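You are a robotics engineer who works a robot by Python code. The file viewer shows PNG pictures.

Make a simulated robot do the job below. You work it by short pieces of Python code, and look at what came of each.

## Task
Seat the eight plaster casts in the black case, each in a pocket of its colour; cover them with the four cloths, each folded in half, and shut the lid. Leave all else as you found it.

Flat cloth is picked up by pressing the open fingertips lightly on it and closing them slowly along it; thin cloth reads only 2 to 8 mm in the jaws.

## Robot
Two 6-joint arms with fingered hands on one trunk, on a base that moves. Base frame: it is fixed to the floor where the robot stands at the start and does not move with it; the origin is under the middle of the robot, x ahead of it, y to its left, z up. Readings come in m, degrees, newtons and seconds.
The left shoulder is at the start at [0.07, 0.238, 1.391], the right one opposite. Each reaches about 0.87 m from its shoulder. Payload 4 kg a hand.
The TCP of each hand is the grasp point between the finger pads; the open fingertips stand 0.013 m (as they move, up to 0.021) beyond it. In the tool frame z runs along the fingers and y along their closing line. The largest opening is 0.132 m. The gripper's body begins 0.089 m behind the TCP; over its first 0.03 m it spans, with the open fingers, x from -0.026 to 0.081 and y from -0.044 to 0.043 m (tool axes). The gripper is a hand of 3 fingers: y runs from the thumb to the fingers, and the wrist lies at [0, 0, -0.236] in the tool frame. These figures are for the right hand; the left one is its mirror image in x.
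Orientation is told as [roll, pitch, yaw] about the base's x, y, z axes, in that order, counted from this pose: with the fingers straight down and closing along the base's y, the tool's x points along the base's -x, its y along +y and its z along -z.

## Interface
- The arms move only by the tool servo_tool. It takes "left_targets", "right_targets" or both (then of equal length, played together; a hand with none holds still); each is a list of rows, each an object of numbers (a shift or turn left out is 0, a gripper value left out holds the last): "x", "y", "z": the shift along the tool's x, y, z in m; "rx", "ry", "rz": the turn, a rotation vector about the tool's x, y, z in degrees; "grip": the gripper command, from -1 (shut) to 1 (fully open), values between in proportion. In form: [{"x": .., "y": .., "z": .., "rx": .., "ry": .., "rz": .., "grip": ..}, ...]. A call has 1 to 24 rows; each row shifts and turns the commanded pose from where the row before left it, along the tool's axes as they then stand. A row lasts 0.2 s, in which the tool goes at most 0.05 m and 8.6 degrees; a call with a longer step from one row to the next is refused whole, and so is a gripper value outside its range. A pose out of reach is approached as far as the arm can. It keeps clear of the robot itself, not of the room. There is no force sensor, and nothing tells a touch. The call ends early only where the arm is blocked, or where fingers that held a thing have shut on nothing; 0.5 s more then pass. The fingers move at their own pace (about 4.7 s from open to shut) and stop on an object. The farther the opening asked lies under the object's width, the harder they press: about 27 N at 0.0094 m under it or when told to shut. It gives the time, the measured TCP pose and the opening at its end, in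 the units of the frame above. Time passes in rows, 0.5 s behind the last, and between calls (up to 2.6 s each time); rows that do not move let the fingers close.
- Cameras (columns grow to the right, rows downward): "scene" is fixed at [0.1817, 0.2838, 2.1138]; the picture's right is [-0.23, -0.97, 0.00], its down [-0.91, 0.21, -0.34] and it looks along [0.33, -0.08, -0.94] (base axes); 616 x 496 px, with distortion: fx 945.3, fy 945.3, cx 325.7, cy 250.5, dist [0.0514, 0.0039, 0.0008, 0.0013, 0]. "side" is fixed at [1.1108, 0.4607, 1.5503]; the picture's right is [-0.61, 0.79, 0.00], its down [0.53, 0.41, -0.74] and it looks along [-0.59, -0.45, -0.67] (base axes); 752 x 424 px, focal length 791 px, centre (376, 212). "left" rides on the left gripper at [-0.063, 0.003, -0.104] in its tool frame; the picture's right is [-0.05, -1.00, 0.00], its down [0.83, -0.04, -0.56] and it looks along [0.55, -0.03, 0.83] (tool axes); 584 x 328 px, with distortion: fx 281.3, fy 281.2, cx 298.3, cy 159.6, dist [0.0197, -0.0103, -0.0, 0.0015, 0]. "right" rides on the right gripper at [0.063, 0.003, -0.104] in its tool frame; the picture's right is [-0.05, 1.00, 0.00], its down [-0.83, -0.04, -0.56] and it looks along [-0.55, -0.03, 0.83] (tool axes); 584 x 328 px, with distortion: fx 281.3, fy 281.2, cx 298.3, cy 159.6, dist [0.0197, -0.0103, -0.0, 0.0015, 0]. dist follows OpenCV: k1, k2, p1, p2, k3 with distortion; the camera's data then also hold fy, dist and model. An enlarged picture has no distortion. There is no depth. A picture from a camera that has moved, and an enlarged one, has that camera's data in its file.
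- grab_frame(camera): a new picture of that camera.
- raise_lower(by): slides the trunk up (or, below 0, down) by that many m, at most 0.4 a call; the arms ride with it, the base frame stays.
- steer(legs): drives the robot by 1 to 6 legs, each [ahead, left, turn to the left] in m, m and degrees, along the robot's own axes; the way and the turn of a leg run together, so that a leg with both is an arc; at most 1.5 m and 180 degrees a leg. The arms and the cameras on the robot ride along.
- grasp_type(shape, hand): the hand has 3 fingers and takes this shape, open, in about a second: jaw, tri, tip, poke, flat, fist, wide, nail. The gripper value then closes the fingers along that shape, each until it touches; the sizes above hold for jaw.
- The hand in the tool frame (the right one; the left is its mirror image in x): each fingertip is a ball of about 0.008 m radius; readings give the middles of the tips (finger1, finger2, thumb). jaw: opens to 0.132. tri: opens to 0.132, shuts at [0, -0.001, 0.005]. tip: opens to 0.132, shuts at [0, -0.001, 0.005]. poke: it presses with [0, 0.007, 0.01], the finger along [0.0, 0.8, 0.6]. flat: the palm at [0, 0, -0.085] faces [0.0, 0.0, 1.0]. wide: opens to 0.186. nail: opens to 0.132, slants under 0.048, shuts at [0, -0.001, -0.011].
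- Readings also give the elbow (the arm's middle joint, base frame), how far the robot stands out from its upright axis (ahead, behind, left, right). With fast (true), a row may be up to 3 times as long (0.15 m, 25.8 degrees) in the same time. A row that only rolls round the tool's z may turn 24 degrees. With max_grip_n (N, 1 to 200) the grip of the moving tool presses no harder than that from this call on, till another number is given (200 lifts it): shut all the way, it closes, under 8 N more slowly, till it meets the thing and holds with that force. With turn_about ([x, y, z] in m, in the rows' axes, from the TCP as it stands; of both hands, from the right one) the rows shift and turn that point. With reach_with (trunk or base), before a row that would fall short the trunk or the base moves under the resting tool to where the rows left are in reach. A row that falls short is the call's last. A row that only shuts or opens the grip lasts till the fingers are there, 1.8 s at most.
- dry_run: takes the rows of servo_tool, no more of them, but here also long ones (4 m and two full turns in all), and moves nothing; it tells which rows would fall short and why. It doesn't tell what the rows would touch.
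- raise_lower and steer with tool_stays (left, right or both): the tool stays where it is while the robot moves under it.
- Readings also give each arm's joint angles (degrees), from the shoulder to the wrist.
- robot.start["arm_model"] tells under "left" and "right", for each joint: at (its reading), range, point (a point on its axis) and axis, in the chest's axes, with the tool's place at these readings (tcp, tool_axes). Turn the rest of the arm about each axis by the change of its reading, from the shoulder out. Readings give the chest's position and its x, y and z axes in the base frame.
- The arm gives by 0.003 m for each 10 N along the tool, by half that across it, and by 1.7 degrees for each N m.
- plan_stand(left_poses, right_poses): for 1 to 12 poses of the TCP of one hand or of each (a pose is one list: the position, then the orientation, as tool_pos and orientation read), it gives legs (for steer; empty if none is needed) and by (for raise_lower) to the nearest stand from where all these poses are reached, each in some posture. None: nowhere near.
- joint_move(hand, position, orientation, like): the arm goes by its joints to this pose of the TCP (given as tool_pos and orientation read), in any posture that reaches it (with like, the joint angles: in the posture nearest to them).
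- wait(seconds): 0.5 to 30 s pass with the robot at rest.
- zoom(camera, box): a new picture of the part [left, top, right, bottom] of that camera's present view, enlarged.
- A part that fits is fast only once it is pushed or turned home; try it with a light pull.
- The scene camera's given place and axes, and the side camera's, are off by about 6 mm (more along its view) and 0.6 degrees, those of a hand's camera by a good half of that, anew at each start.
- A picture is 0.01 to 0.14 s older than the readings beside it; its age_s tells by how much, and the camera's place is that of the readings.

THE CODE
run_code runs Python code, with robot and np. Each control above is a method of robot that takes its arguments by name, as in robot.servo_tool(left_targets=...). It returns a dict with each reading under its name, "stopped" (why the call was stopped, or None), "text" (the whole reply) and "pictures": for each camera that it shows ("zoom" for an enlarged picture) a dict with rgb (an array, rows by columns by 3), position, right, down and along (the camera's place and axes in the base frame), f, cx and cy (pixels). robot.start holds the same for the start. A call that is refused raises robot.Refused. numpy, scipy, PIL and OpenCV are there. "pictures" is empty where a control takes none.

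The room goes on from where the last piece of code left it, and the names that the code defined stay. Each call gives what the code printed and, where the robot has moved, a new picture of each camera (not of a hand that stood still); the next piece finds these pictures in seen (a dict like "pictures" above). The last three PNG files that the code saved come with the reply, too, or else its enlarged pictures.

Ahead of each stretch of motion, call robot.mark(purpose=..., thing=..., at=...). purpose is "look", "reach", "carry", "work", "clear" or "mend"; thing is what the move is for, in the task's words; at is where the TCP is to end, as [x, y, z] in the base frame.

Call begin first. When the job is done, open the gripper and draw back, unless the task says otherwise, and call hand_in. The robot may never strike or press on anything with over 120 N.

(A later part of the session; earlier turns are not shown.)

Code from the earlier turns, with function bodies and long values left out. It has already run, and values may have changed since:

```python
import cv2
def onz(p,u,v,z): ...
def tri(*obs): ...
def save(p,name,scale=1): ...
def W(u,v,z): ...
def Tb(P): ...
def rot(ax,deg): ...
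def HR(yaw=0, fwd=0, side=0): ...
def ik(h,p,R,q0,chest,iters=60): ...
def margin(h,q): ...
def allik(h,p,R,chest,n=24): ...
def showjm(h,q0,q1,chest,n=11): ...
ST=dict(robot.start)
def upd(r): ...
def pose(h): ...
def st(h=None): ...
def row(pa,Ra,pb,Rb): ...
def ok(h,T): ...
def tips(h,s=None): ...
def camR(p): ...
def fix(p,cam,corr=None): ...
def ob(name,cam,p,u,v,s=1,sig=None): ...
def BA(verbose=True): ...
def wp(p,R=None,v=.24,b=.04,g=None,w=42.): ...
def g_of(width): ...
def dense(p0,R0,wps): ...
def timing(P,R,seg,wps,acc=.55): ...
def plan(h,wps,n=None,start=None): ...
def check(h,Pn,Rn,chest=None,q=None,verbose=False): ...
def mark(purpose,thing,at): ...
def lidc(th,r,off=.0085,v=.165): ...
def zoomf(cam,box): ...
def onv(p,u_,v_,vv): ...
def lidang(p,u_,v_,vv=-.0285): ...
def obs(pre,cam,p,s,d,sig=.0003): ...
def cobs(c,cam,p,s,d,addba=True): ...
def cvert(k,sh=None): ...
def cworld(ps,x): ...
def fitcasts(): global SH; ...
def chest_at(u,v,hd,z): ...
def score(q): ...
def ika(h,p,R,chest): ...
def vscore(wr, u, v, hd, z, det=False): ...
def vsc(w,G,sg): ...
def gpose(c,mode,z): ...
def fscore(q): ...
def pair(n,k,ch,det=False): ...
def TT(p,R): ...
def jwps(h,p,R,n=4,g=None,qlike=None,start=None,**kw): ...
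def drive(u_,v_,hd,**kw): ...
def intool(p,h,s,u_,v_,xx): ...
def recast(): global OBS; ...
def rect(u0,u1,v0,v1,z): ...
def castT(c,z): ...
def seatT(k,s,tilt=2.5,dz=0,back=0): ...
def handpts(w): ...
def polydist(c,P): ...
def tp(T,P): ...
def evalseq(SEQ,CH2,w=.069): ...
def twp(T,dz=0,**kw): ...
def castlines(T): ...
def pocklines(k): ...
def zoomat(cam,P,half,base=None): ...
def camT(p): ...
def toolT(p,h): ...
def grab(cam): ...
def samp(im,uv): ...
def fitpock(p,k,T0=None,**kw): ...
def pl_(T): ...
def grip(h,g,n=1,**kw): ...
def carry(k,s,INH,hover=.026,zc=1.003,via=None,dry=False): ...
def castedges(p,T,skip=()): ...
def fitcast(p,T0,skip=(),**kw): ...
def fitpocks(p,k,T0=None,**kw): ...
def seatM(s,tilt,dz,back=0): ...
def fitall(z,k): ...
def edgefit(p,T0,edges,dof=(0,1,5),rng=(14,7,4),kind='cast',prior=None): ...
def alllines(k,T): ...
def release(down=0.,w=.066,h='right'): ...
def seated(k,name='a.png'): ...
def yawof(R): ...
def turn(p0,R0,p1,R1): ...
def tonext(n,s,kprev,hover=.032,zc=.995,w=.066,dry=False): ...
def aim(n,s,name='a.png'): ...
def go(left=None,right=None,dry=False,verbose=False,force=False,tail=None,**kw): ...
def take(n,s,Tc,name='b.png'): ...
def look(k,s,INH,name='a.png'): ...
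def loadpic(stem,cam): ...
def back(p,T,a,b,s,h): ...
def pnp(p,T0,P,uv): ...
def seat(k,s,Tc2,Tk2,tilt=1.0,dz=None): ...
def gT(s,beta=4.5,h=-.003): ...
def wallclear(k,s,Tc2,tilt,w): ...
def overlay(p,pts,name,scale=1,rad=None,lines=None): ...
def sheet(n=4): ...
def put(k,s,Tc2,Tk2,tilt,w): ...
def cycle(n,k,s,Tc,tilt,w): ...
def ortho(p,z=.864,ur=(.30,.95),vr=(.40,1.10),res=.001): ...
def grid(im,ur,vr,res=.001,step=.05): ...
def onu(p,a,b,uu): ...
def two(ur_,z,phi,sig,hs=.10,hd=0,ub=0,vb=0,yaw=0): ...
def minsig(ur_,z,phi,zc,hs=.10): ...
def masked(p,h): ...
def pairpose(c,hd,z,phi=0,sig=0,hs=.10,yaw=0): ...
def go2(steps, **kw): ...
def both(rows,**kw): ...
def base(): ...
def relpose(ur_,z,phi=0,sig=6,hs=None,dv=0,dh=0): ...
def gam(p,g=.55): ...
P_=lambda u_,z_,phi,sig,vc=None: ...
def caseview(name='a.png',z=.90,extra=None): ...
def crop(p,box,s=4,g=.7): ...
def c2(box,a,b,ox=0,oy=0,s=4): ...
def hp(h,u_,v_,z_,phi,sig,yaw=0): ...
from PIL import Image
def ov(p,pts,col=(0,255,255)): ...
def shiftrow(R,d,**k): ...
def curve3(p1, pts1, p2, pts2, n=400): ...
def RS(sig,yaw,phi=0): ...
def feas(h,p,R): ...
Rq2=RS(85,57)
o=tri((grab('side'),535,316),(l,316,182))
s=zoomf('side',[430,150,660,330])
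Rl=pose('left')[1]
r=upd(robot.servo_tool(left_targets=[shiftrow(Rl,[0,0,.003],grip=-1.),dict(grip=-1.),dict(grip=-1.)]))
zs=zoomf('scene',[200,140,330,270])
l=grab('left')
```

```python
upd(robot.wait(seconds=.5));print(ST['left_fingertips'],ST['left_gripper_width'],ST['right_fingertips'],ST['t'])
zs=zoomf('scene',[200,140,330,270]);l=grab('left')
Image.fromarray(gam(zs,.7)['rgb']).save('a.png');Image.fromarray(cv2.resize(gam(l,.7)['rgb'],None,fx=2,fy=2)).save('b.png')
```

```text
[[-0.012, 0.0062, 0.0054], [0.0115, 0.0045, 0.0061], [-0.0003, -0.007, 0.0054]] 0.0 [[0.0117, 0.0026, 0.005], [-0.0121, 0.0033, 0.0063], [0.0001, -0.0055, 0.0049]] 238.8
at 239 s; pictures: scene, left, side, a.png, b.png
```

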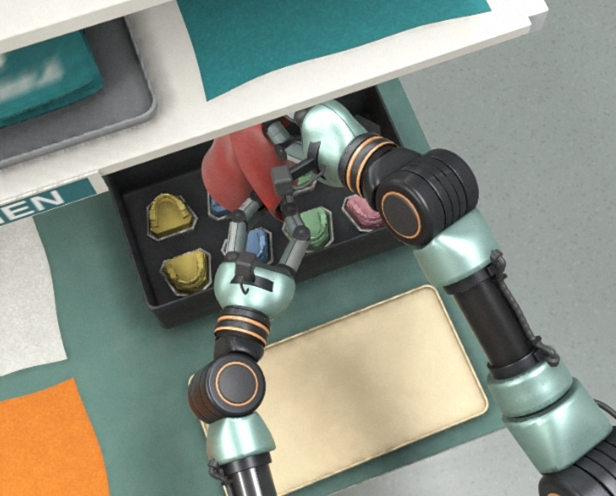

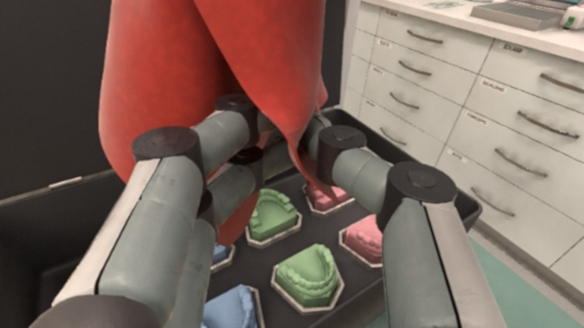

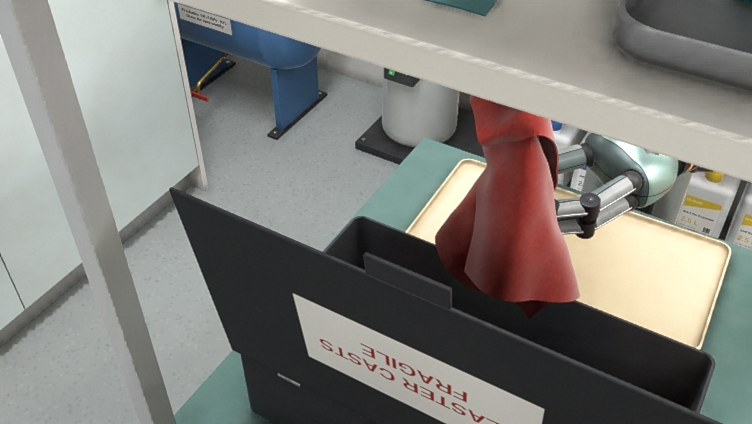

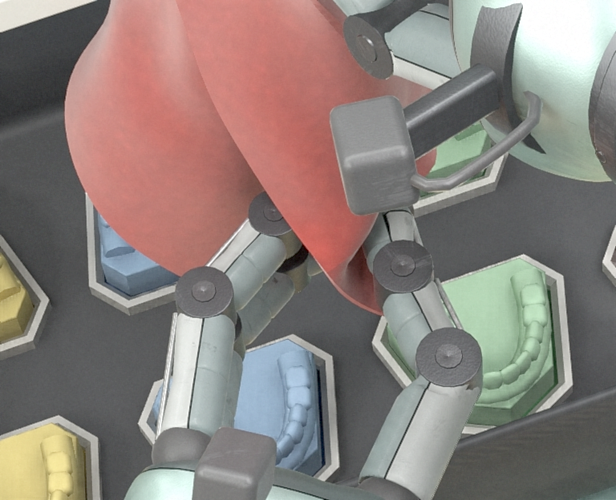

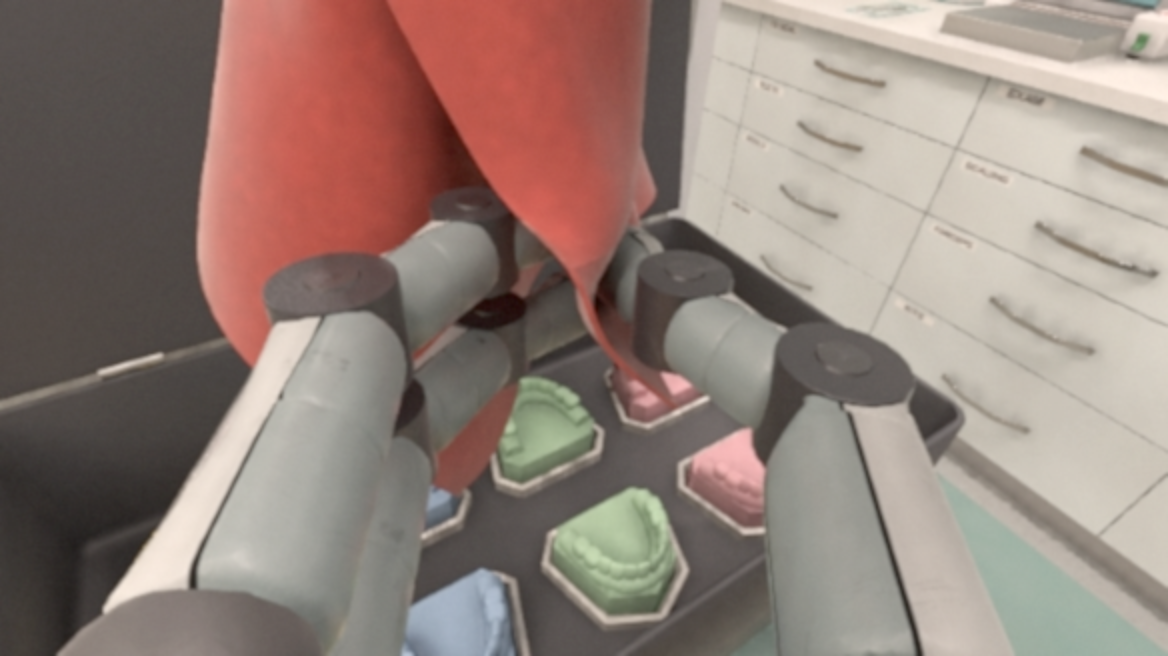

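```python
mark('mend','red cloth',W(.53,.145,1.15))
go(left=[wp(*hp('left',.53,.228,1.15,32,24),v=.12)],right=[wp(*hp('right',.53,.062,1.15,32,18),v=.12)])
upd(robot.wait(seconds=.5));print(ST['left_fingertips'],ST['right_fingertips'],ST['t'])
zs=zoomf('scene',[220,200,460,400]);s=zoomf('side',[420,60,700,280])
Image.fromarray(gam(zs,.7)['rgb']).save('a.png');Image.fromarray(gam(s,.7)['rgb']).save('b.png')
```

```text
left 11 rows; ik err 0.0000 margin 13 q2min -8 q4min 62 |q6|min 33 step 8 shelf 0.184 end [  46.   -7.    0.   89.   17. -102.    6.]
right 11 rows; ik err 0.0000 margin 5 q2min -18 q4min 53 |q6|min 53 step 6 shelf 0.111 end [  47.  -15.    0.   88.    4. -102.    4.]
left at [0.5299 0.2281 1.1499] err mm [-0.1  0.1 -0.1] w 0.0 t 242.4
right at [0.5287 0.0618 1.1504] err mm [-1.3 -0.2  0.4] w 0.0 t 242.4
[[-0.0123, 0.0038, 0.0047], [0.0115, 0.0045, 0.0061], [0.0002, -0.0067, 0.0055]] [[0.0116, 0.0036, 0.0044], [-0.0121, 0.0033, 0.0063], [0.0001, -0.0055, 0.0049]] 243.0
at 243 s; pictures: scene, right, left, side, a.png, b.png
```

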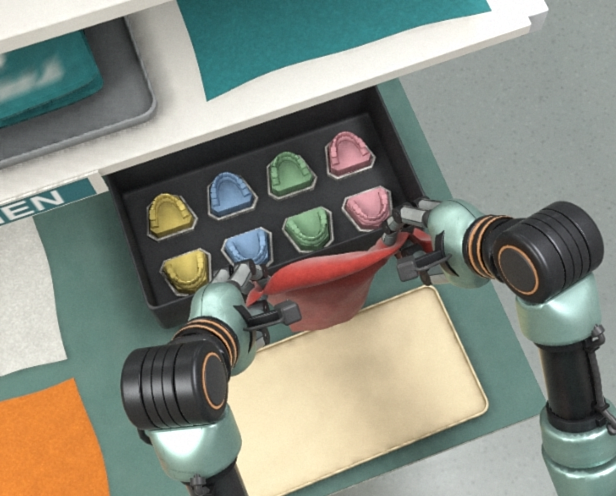

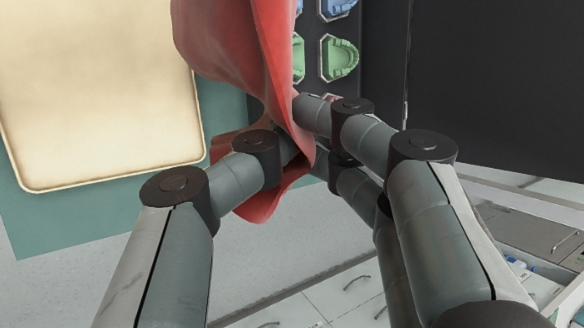

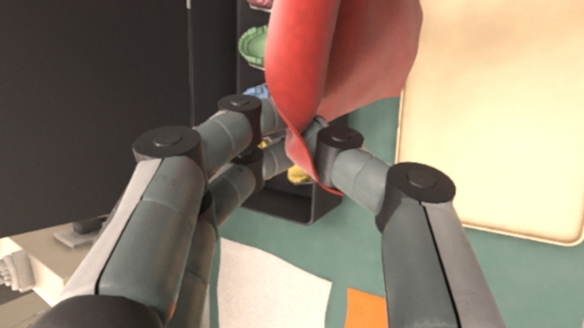

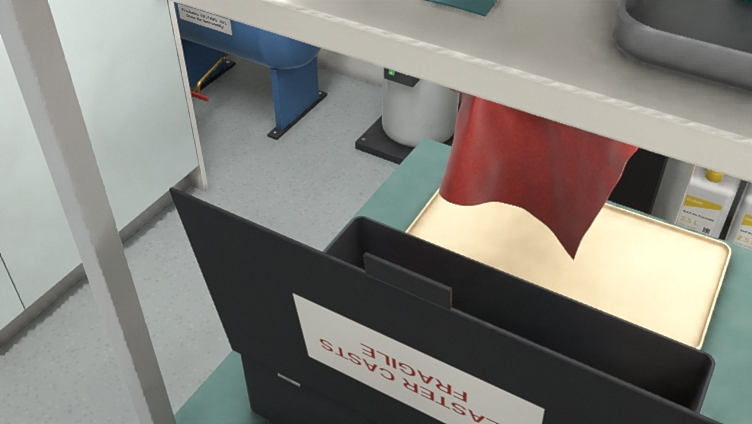

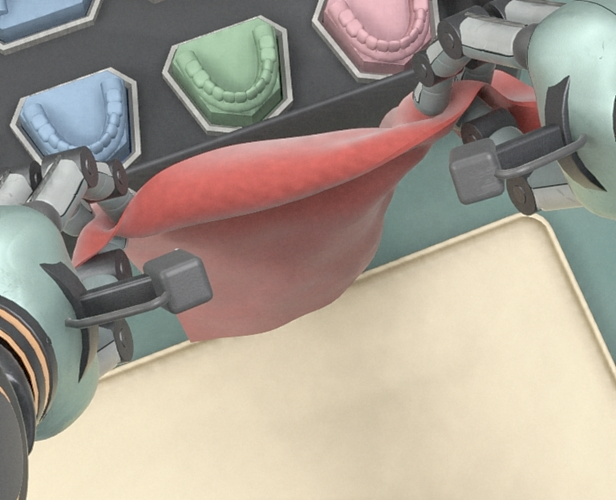

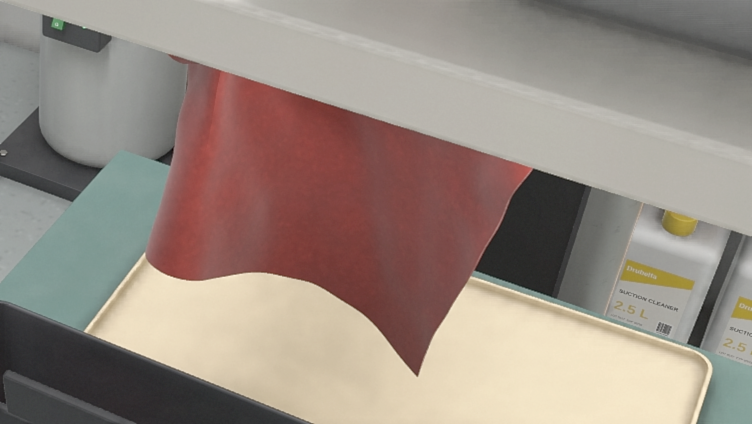

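```python
r_=grab('right');l=grab('left');zr=zoomf('right',[140,0,360,240])
Image.fromarray(gam(zr,.7)['rgb']).save('a.png')
print('hem',curve3(s,[(418,376),(385,330),(340,297),(300,279),(255,271),(200,280),(165,275),(146,255)],zs,[(130,240),(165,300),(192,341),(260,334),(330,303),(365,265),(382,235),(390,200),(410,150),(440,120)]).round(3))
for z_ in(.95,.97,.99): print(z_,[Tb(onz(r_,x,y,z_))[:2].round(3).tolist() for x,y in[(172,30),(190,68),(250,95),(211,140),(210,165)]])
print([Tb(onz(l,x,y,.935))[:2].round(3).tolist() for x,y in[(400,95),(422,30)]])
```

```text
hem [[0.541 0.203 0.949 0.   ]
 [0.516 0.174 0.95  0.   ]
 [0.513 0.144 0.96  0.   ]
 [0.517 0.121 0.965 0.   ]
 [0.53  0.098 0.971 0.   ]
 [0.557 0.075 0.975 0.   ]
 [0.57  0.06  0.983 0.   ]
 [0.573 0.048 0.995 0.   ]]
0.95 [[0.513, 0.136], [0.524, 0.102], [0.584, 0.072], [0.535, 0.028], [0.53, 0.0]]
0.97 [[0.509, 0.133], [0.52, 0.101], [0.576, 0.073], [0.53, 0.032], [0.526, 0.006]]
0.99 [[0.506, 0.129], [0.516, 0.1], [0.568, 0.074], [0.526, 0.035], [0.522, 0.012]]
[[0.532, 0.194], [0.517, 0.13]]
at 246 s; pictures: a.png
```

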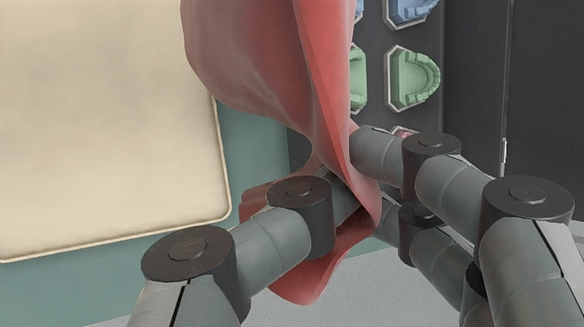

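```python
WL=[wp(*hp('left',.58,.232,1.075,30,18),v=.15,b=.02),wp(*hp('left',.535,.232,1.0,30,20),v=.12),wp(*hp('left',.46,.232,.93,28,24),v=.12),wp(*hp('left',.395,.232,.897,26,28),v=.1)]
WR=[wp(*hp('right',.58,.072,1.035,30,18),v=.15,b=.02),wp(*hp('right',.545,.072,.975,30,21),v=.12),wp(*hp('right',.485,.072,.922,28,26),v=.12),wp(*hp('right',.435,.072,.897,26,30),v=.1)]
go(left=WL,right=WR,dry=True)
```

```text
left 16 rows; ik err 0.0000 margin 15 q2min -8 q4min 72 |q6|min 83 step 6 shelf 0.160 end [  8.  -5.   0. 100.  23. -83.  -5.]
right 16 rows; ik err 0.0000 margin 8 q2min -15 q4min 68 |q6|min 79 step 5 shelf 0.175 end [ 15.  -9.   0.  89.  21. -80.  -6.]
right hand would fall short: row 14, 15, 16 (row 14: the arm would meet the robot's body; short by 0.01 m and 1.0 degrees; another posture of the arm reaches the last pose; with reach_with the robot looks for a place from which the rows are in reach)
left fingertips at the last pose, as now bent (base frame): [[0.368, 0.267, 0.9], [0.372, 0.288, 0.889], [0.359, 0.276, 0.89]]
right fingertips at the last pose, as now bent (base frame): [[0.423, 0.139, 0.901], [0.43, 0.12, 0.889], [0.418, 0.127, 0.892]]
at 246 s; pictures: scene, side
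```

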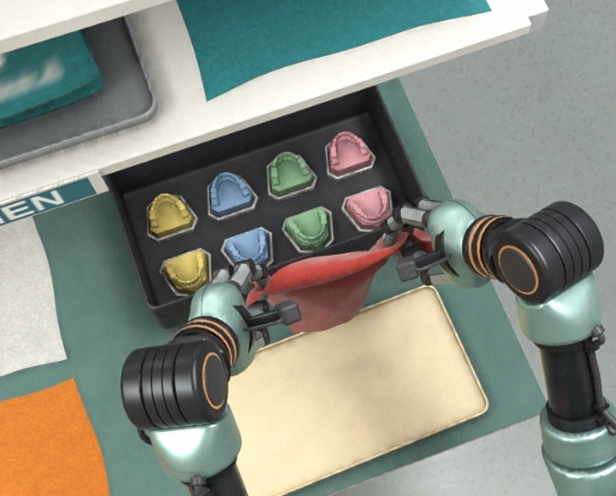

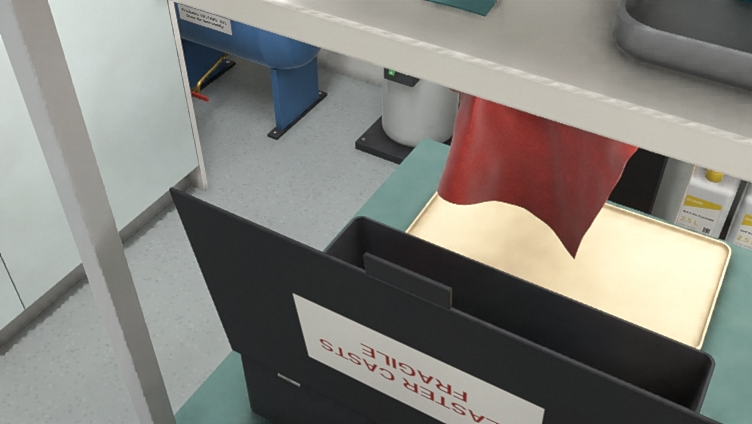

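```python
mark('mend','red cloth',W(.415,.145,.899))
WL=[wp(*hp('left',.575,.228,1.075,30,20),v=.15,b=.02),wp(*hp('left',.53,.227,1.0,29,22),v=.12),wp(*hp('left',.46,.226,.93,26,27),v=.12),wp(*hp('left',.395,.226,.899,23,31),v=.1)]
WR=[wp(*hp('right',.575,.067,1.035,30,20),v=.15,b=.02),wp(*hp('right',.54,.067,.975,29,24),v=.12),wp(*hp('right',.485,.066,.922,25,30),v=.12),wp(*hp('right',.435,.066,.899,22,35),v=.1)]
go(left=WL,right=WR)
print(ST['left_fingertips'],ST['right_fingertips'],ST['t'])
zs=zoomf('scene',[220,250,500,480]);s=zoomf('side',[400,100,700,330])
Image.fromarray(gam(zs,.7)['rgb']).save('a.png');Image.fromarray(gam(s,.7)['rgb']).save('b.png')
```

```text
left 15 rows; ik err 0.0000 margin 15 q2min -8 q4min 74 |q6|min 85 step 6 shelf 0.164 end [ 10.  -4.   0.  97.  27. -85.  -3.]
right 15 rows; ik err 0.0000 margin 8 q2min -15 q4min 69 |q6|min 80 step 5 shelf 0.177 end [ 18.  -5.   0.  85.  30. -83.  -5.]
left at [0.3951 0.2246 0.8996] err mm [ 0.1 -1.4  0.6] w 0.0 t 249.9
right at [0.4341 0.0663 0.8999] err mm [-0.9  0.3  0.9] w 0.0 t 249.9
[[-0.0121, 0.0024, 0.0052], [0.0115, 0.0045, 0.0061], [-0.0001, -0.0058, 0.0034]] [[0.0116, 0.0036, 0.0044], [-0.0121, 0.0033, 0.0063], [0.0001, -0.0055, 0.0049]] 249.9
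at 250 s; pictures: scene, right, left, side, a.png, b.png
```

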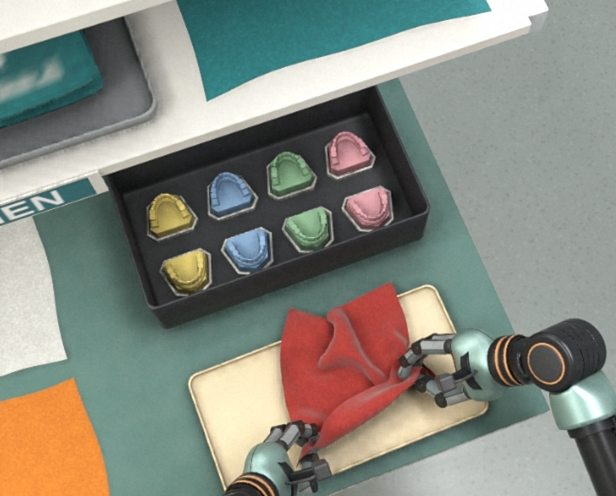

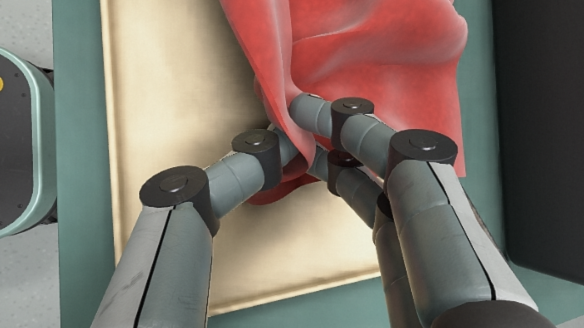

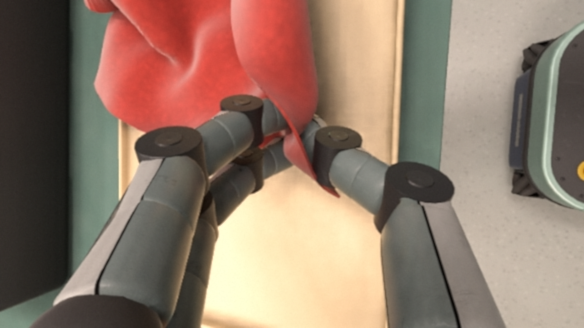

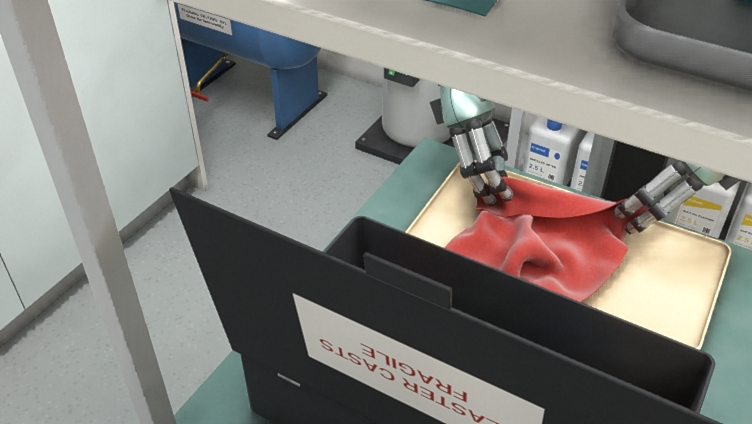

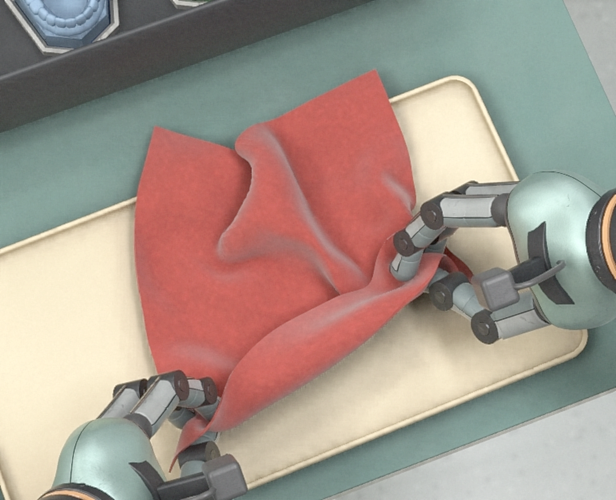

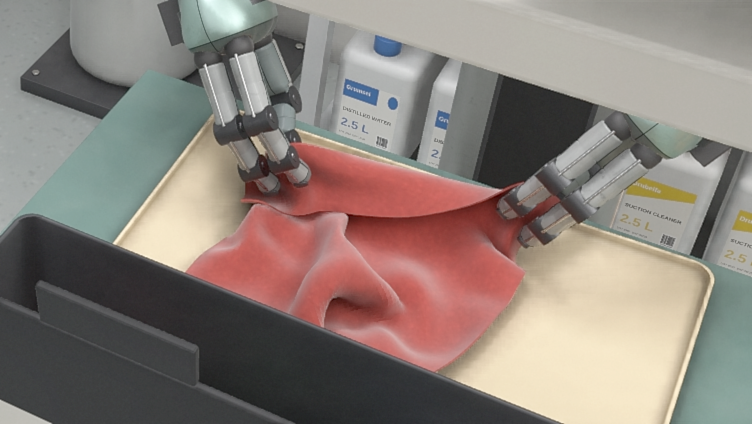

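```python
r=both([dict(grip=g_of(.04))]);print(r['stopped'],ST['left_gripper_width'],ST['right_gripper_width'],ST['t'])
upd(robot.wait(seconds=.5))
zs=zoomf('scene',[250,260,500,480]);s=zoomf('side',[420,130,680,320])
Image.fromarray(gam(zs,.7)['rgb']).save('a.png');Image.fromarray(gam(s,.7)['rgb']).save('b.png')
```

```text
None 0.0396 0.0407 252.0
at 253 s; pictures: scene, right, left, side, a.png, b.png
```

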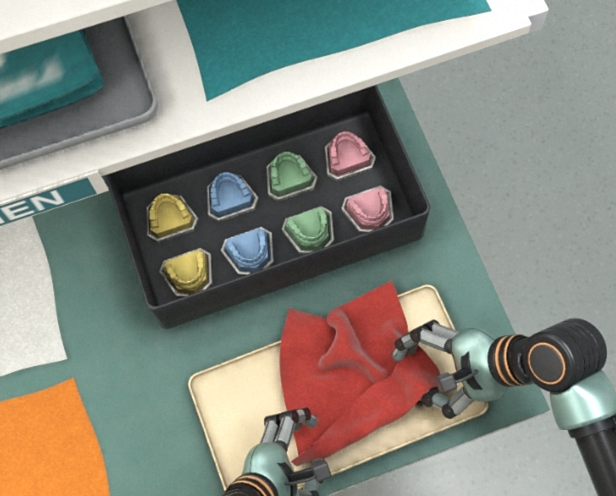

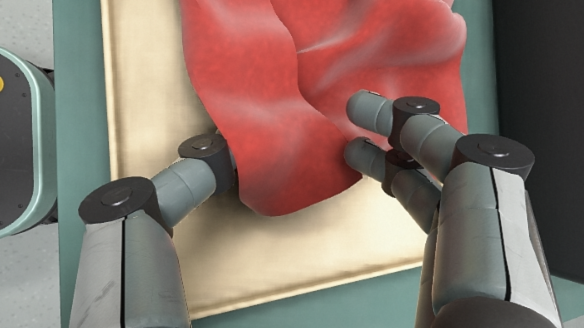

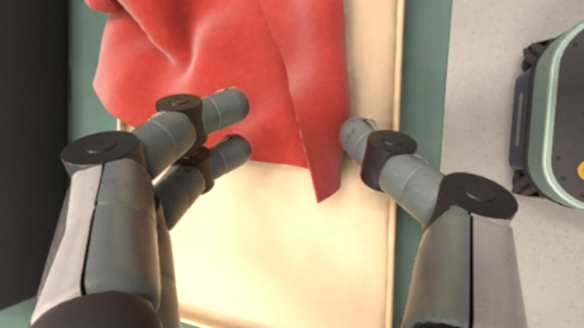

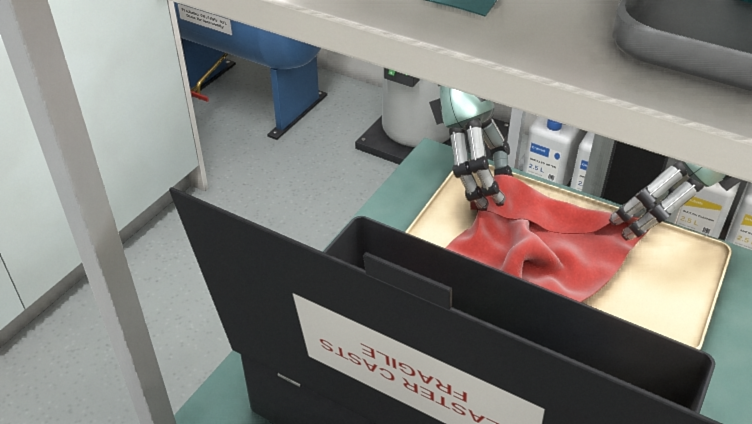

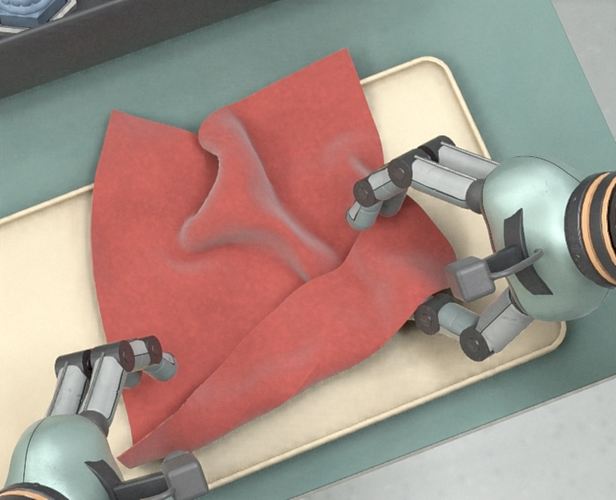

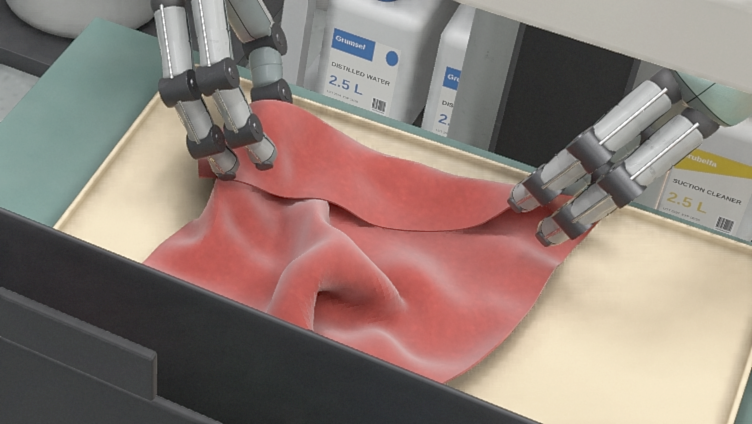

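```python
def topmap(p,z,u_,v_,res=.0004,name='a.png',pts=()):
    A=grid(ortho(gam(p,.7),z,u_,v_,res),u_,v_,res)
    for P in pts: cv2.circle(A,(int((v_[1]-P[1])/res),int((u_[1]-P[0])/res)),4,(0,255,255),1)
    save(A,name)
topmap(zs,.872,(.32,.62),(-.04,.30),pts=list(Tb(tips('right')))+list(Tb(tips('left'))))
print(Tb(tips('right')).round(3),Tb(tips('left')).round(3))
print('flap edge',curve3(s,[(198,175),(270,197),(330,203),(370,223),(430,231),(490,220)],zs,[(412,200),(385,205),(355,238),(335,268),(300,290),(250,332),(200,388),(165,422),(117,458)]).round(3))
```

```text
[[0.458 0.079 0.913]
 [0.464 0.058 0.9  ]
 [0.408 0.068 0.886]] [[0.42  0.213 0.911]
 [0.425 0.233 0.899]
 [0.37  0.223 0.884]]
flap edge [[0.465 0.046 0.886 0.   ]
 [0.455 0.086 0.88  0.   ]
 [0.442 0.116 0.879 0.   ]
 [0.436 0.139 0.87  0.   ]
 [0.424 0.17  0.868 0.   ]
 [0.409 0.198 0.877 0.   ]]
at 253 s; pictures: a.png
```

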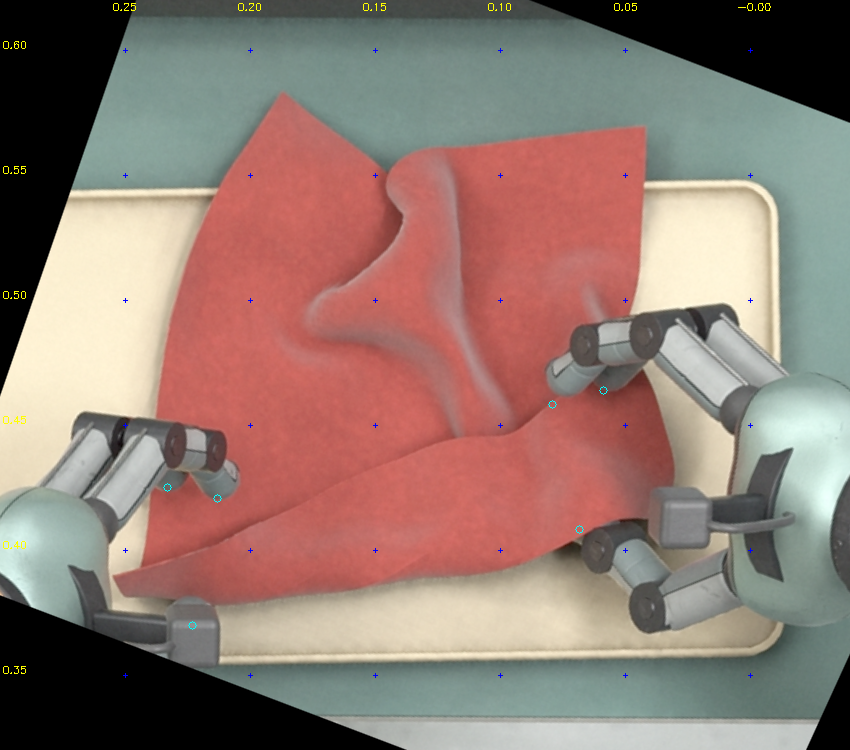

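```python
W1=[wp(*hp('right',.443,.063,.901,8,24),g=g_of(.065),v=.1,w=30),wp(*hp('right',.443,.060,.890,-5,14),v=.06,b=.008,w=30)]
W2=[wp(*hp('right',.385,.047,.892,-6,17),v=.09),wp(*hp('right',.335,.037,.899,-6,21),v=.09,b=.015),wp(*hp('right',.345,.04,.945,-2,21),g=g_of(.04)),wp(*hp('right',.44,.06,.935,0,12))]
WL=[wp(*hp('left',.41,.222,.925,15,24)),wp(*hp('left',.4656,.213,.905,0,9))]
go(left=WL,right=W1,dry=True)
go(right=W1+W2,dry=True,verbose=True)
```

```text
left 7 rows; ik err 0.0000 margin 10 q2min -13 q4min 55 |q6|min 87 step 12 shelf 0.255 end [ 43. -13.   0.  55.  -1. -97.   9.]
right 7 rows; ik err 0.0000 margin 11 q2min -12 q4min 54 |q6|min 85 step 7 shelf 0.273 end [ 42. -12.   0.  54.   6. -99.   9.]
left hand would fall short: row 3 (row 3: the arm would meet the robot's body; short by 0.004 m and 2.0 degrees; another posture of the arm reaches the last pose; with reach_with the robot looks for a place from which the rows are in reach)
left fingertips at the last pose, as now bent (base frame): [[0.465, 0.261, 0.903], [0.462, 0.284, 0.898], [0.407, 0.265, 0.901]]
right fingertips at the last pose, as now bent (base frame): [[0.458, 0.132, 0.885], [0.46, 0.109, 0.88], [0.403, 0.113, 0.888]]
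[0.435 0.066 0.9  ] [ 20.  -6.   0.  84.  27. -85.  -3.] 0.0 0.355
[0.438 0.065 0.9  ] [ 23.  -7.   0.  81.  22. -89.   0.] 0.0 0.336
[0.441 0.064 0.9  ] [ 27.  -9.   0.  77.  18. -92.   3.] 0.0 0.317
[0.442 0.063 0.899] [ 31. -10.   0.  72.  14. -95.   5.] 0.0 0.3
[0.443 0.062 0.896] [ 35. -11.   0.  66.  10. -97.   7.] 0.0 0.287
[0.443 0.06  0.892] [ 39. -11.   0.  59.   7. -99.   8.] 0.0 0.278
[0.432 0.058 0.89 ] [  39.  -12.    0.   58.    6. -101.    9.] 0.0 0.279
[0.416 0.054 0.891] [  35.  -11.    0.   65.    7. -104.    9.] 0.0 0.288
[0.399 0.05  0.892] [  31.  -11.    0.   71.    7. -106.    9.] 0.0 0.297
[0.382 0.047 0.893] [  28.  -11.    0.   76.    9. -109.    9.] 0.0 0.307
[0.365 0.043 0.895] [  25.  -11.    0.   81.   10. -111.    9.] 0.0 0.318
[0.349 0.04  0.897] [  22.  -10.    0.   86.   12. -112.    9.] 0.0 0.329
[0.338 0.038 0.909] [  20.  -10.    0.   92.   13. -115.    9.] 0.0 0.331
[0.351 0.041 0.94 ] [  22.  -11.    0.   94.   11. -117.    9.] 0.0 0.308
[0.395 0.051 0.94 ] [  29.  -13.    0.   83.    5. -112.    8.] 0.0 0.275
[0.427 0.057 0.936] [  35.  -14.    0.   73.    1. -107.    8.] 0.0 0.255
[0.44  0.06  0.935] [  38.  -14.    0.   69.    0. -105.    9.] 0.0 0.247
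right 17 rows; ik err 0.0000 margin -2 q2min -14 q4min 58 |q6|min 85 step 11 shelf 0.247 end [  38.  -14.    0.   69.    0. -105.    9.]
right hand would fall short: row 14 (row 14: joint 5 at its end (1 is at the shoulder); short by 0.024 m and 2.0 degrees; another posture of the arm reaches the last pose; with reach_with the robot looks for a place from which the rows are in reach)
right fingertips at the last pose, as now bent (base frame): [[0.455, 0.131, 0.932], [0.458, 0.108, 0.927], [0.4, 0.112, 0.931]]
at 253 s; pictures: scene, side
```

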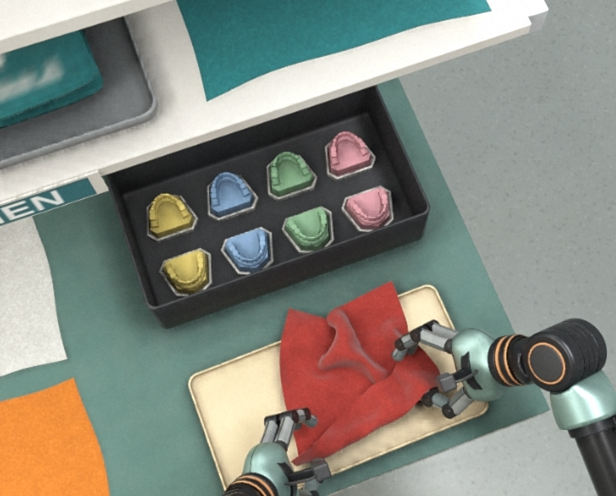

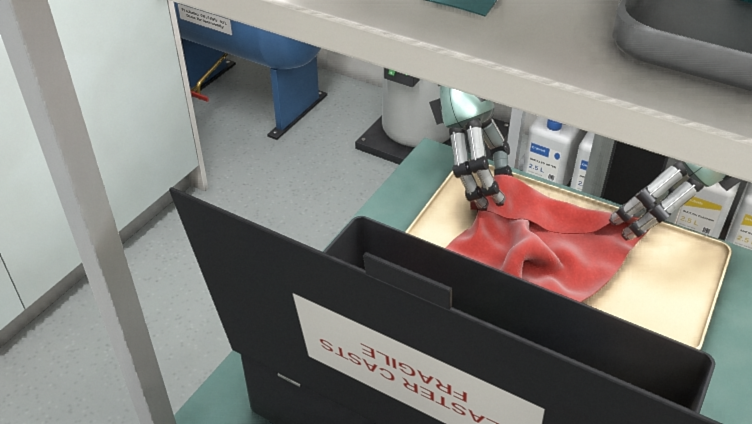

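```python
mark('mend','red cloth',W(.443,.06,.89))
WL=[wp(*hp('left',.412,.224,.928,14,27)),wp(*hp('left',.4656,.213,.905,0,9))]
go(left=WL,right=W1)
print(Tb(tips('right')).round(4))
zs=zoomf('scene',[250,260,500,480]);s=zoomf('side',[420,130,680,320]);r_=grab('right')
Image.fromarray(gam(zs,.7)['rgb']).save('a.png');Image.fromarray(gam(s,.7)['rgb']).save('b.png')
```

```text
left 7 rows; ik err 0.0000 margin 10 q2min -13 q4min 55 |q6|min 88 step 11 shelf 0.255 end [ 43. -13.   0.  55.  -1. -97.   9.]
right 7 rows; ik err 0.0000 margin 11 q2min -12 q4min 54 |q6|min 85 step 7 shelf 0.273 end [ 42. -12.   0.  54.   6. -99.   9.]
left at [0.466  0.2127 0.9058] err mm [ 0.4 -0.3  0.8] w 0.0396 t 254.4
right at [0.443  0.0599 0.8906] err mm [-0.  -0.1  0.6] w 0.064 t 254.4
[[0.4827 0.0727 0.8853]
 [0.4822 0.0499 0.8787]
 [0.4018 0.0606 0.8896]]
at 254 s; pictures: scene, right, left, side, a.png, b.png
```

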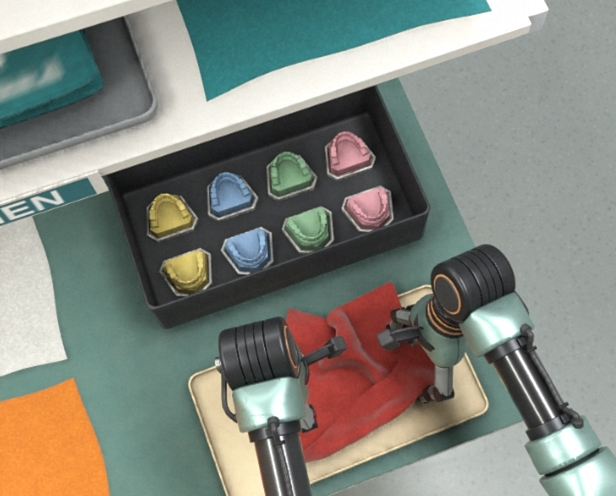

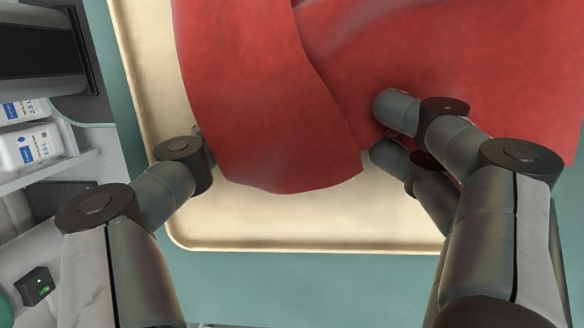

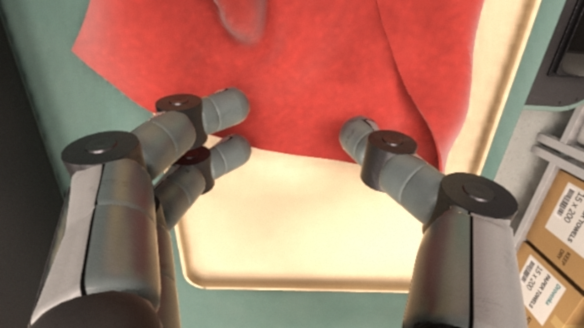

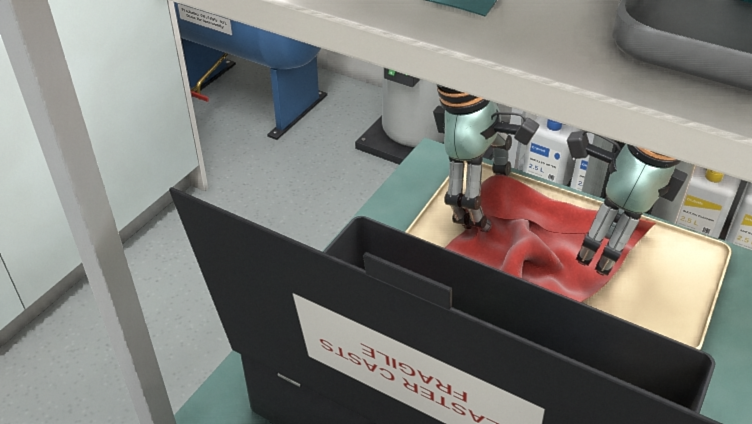

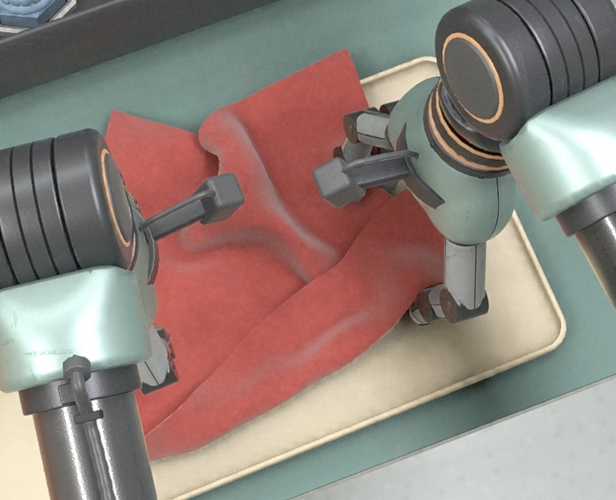

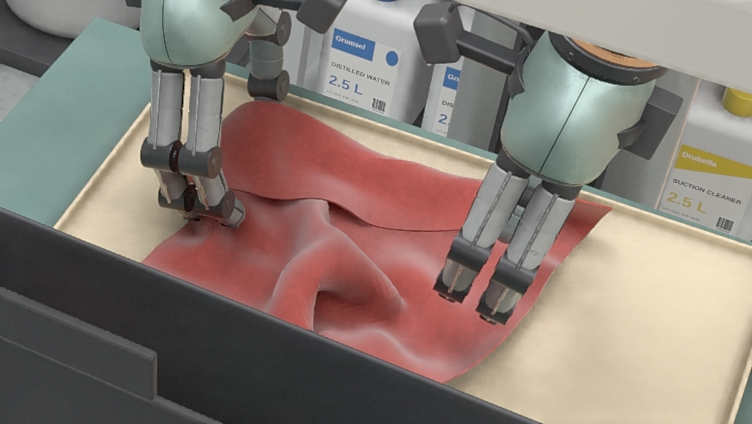

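```python
go(right=[wp(*hp('right',.395,.056,.893,-6,18),v=.07)])
print(Tb(tips('right')).round(4))
zs=zoomf('scene',[250,260,500,480]);s=zoomf('side',[420,130,680,320]);r_=grab('right')
Image.fromarray(gam(zs,.7)['rgb']).save('a.png');Image.fromarray(gam(s,.7)['rgb']).save('b.png')
```

```text
right 4 rows; ik err 0.0000 margin 8 q2min -12 q4min 59 |q6|min 102 step 5 shelf 0.279 end [  31.  -11.    0.   72.    9. -107.    9.]
right at [0.3944 0.0567 0.8922] err mm [-0.6  0.7 -0.8] w 0.064 t 255.5
[[0.4342 0.0695 0.887 ]
 [0.4333 0.0471 0.8788]
 [0.3533 0.058  0.8921]]
at 256 s; pictures: scene, right, side, a.png, b.png
```

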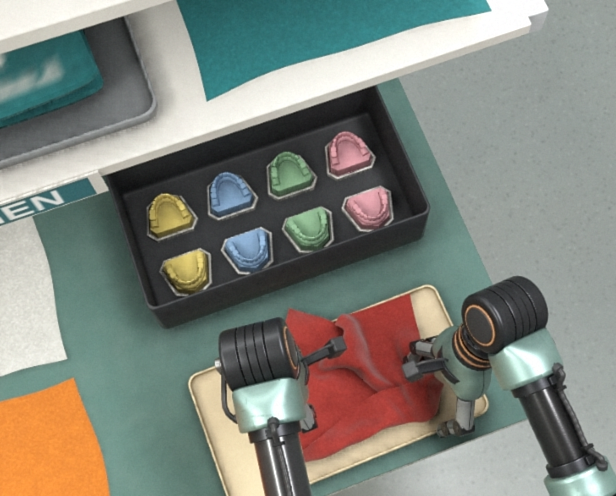

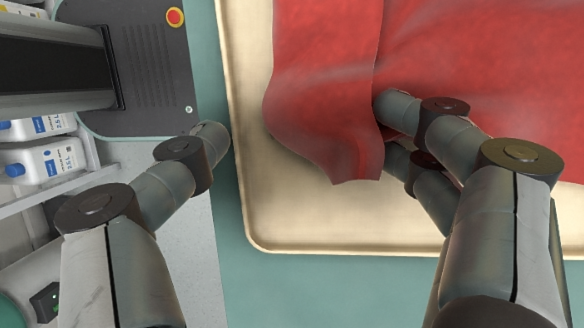

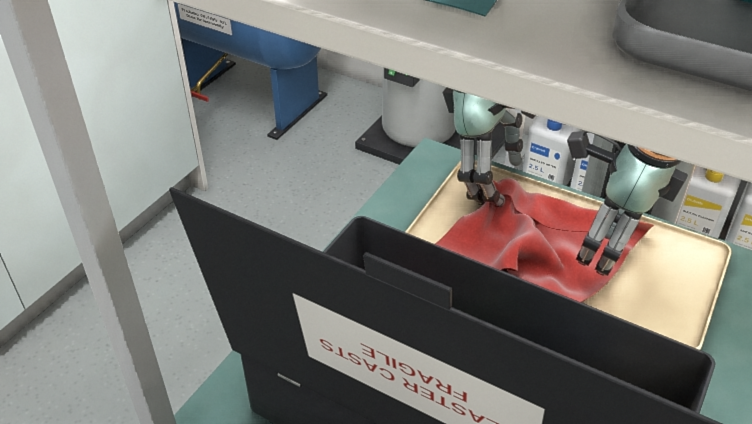

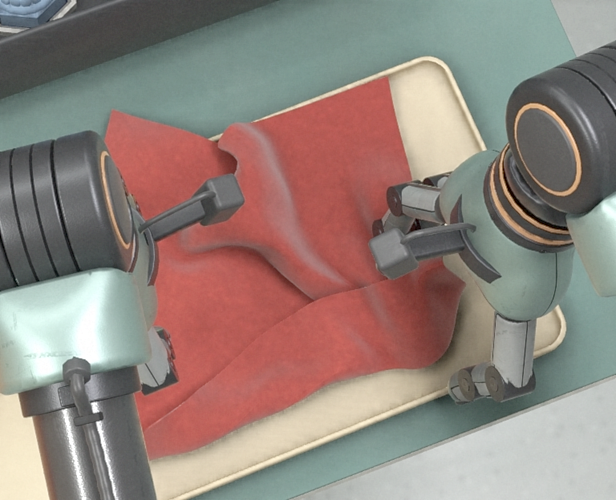

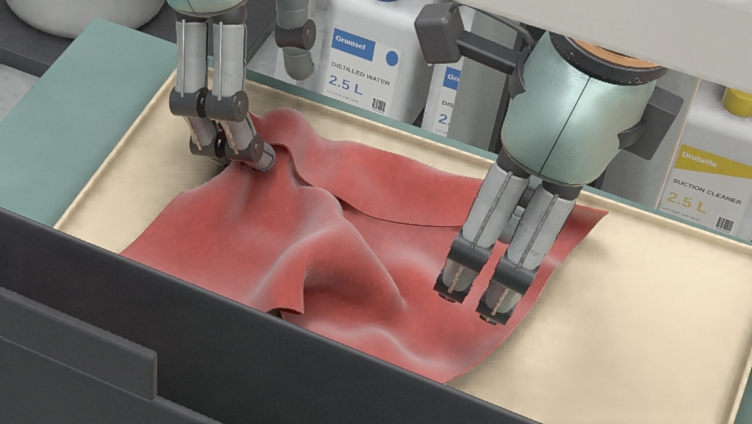

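```python
W2=[wp(*hp('right',.378,.056,.903,-4,21),v=.07,g=g_of(.045),b=.01),wp(*hp('right',.355,.055,.909,0,24),v=.08,b=.01),wp(*hp('right',.318,.052,.905,5,29),v=.08)]
go(right=W2)
print(Tb(tips('right')).round(4))
zs=zoomf('scene',[250,260,500,480]);s=zoomf('side',[420,130,680,320]);r_=grab('right')
Image.fromarray(gam(zs,.7)['rgb']).save('a.png');Image.fromarray(gam(s,.7)['rgb']).save('b.png')
```

```text
right 6 rows; ik err 0.0000 margin 6 q2min -11 q4min 77 |q6|min 106 step 7 shelf 0.306 end [   9.   -9.    0.  103.   21. -106.    6.]
right hand would fall short: row 3, 4, 5, 6 (row 3: the arm would meet the robot's body; short by 0.009 m and 2.0 degrees; another posture of the arm reaches the last pose; with reach_with the robot looks for a place from which the rows are in reach)
right fingertips at the last pose, as now bent (base frame): [[0.347, 0.109, 0.91], [0.351, 0.089, 0.898], [0.269, 0.088, 0.898]]
Traceback (most recent call last):
  File "code152", line 2, in <module>
    go(right=W2)
    ~~^^^^^^^^^^
  File "code54", line 11, in go
    if 'fall short' in tx: print(tx);raise RuntimeError('dry run')
                                     ^^^^^^^^^^^^^^^^^^^^^^^^^^^^^
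RuntimeError: dry run
at 256 s; pictures: scene, side
```

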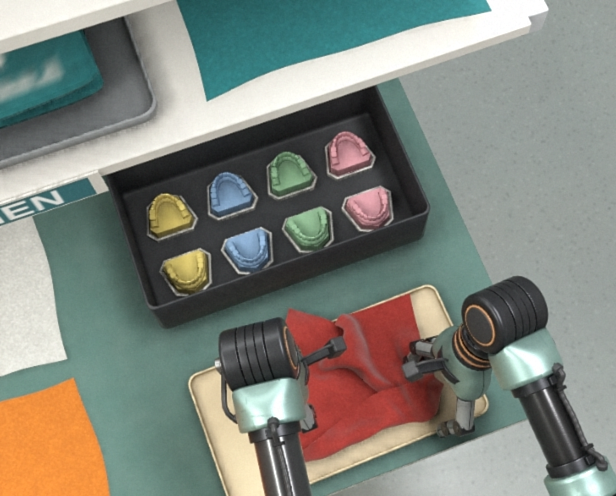

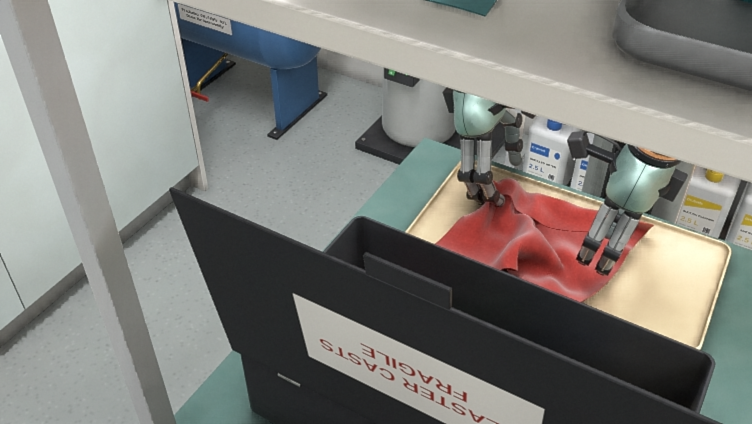

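```python
W2=[wp(*hp('right',.378,.056,.903,-5,24),v=.07,g=g_of(.045),b=.01),wp(*hp('right',.355,.055,.909,-2,29),v=.08,b=.01),wp(*hp('right',.318,.053,.905,0,36),v=.08)]
go(right=W2)
print(Tb(tips('right')).round(4))
zs=zoomf('scene',[250,260,500,480]);s=zoomf('side',[420,130,680,320]);r_=grab('right')
Image.fromarray(gam(zs,.7)['rgb']).save('a.png');Image.fromarray(gam(s,.7)['rgb']).save('b.png')
```

```text
right 6 rows; ik err 0.0000 margin 6 q2min -10 q4min 76 |q6|min 106 step 6 shelf 0.305 end [  11.   -3.    0.   98.   34. -106.   11.]
right at [0.3189 0.0523 0.9048] err mm [ 0.9 -0.7 -0.2] w 0.044 t 257.5
[[0.3489 0.0654 0.9073]
 [0.3494 0.0455 0.8932]
 [0.2871 0.0552 0.9017]]
at 258 s; pictures: scene, right, side, a.png, b.png
```

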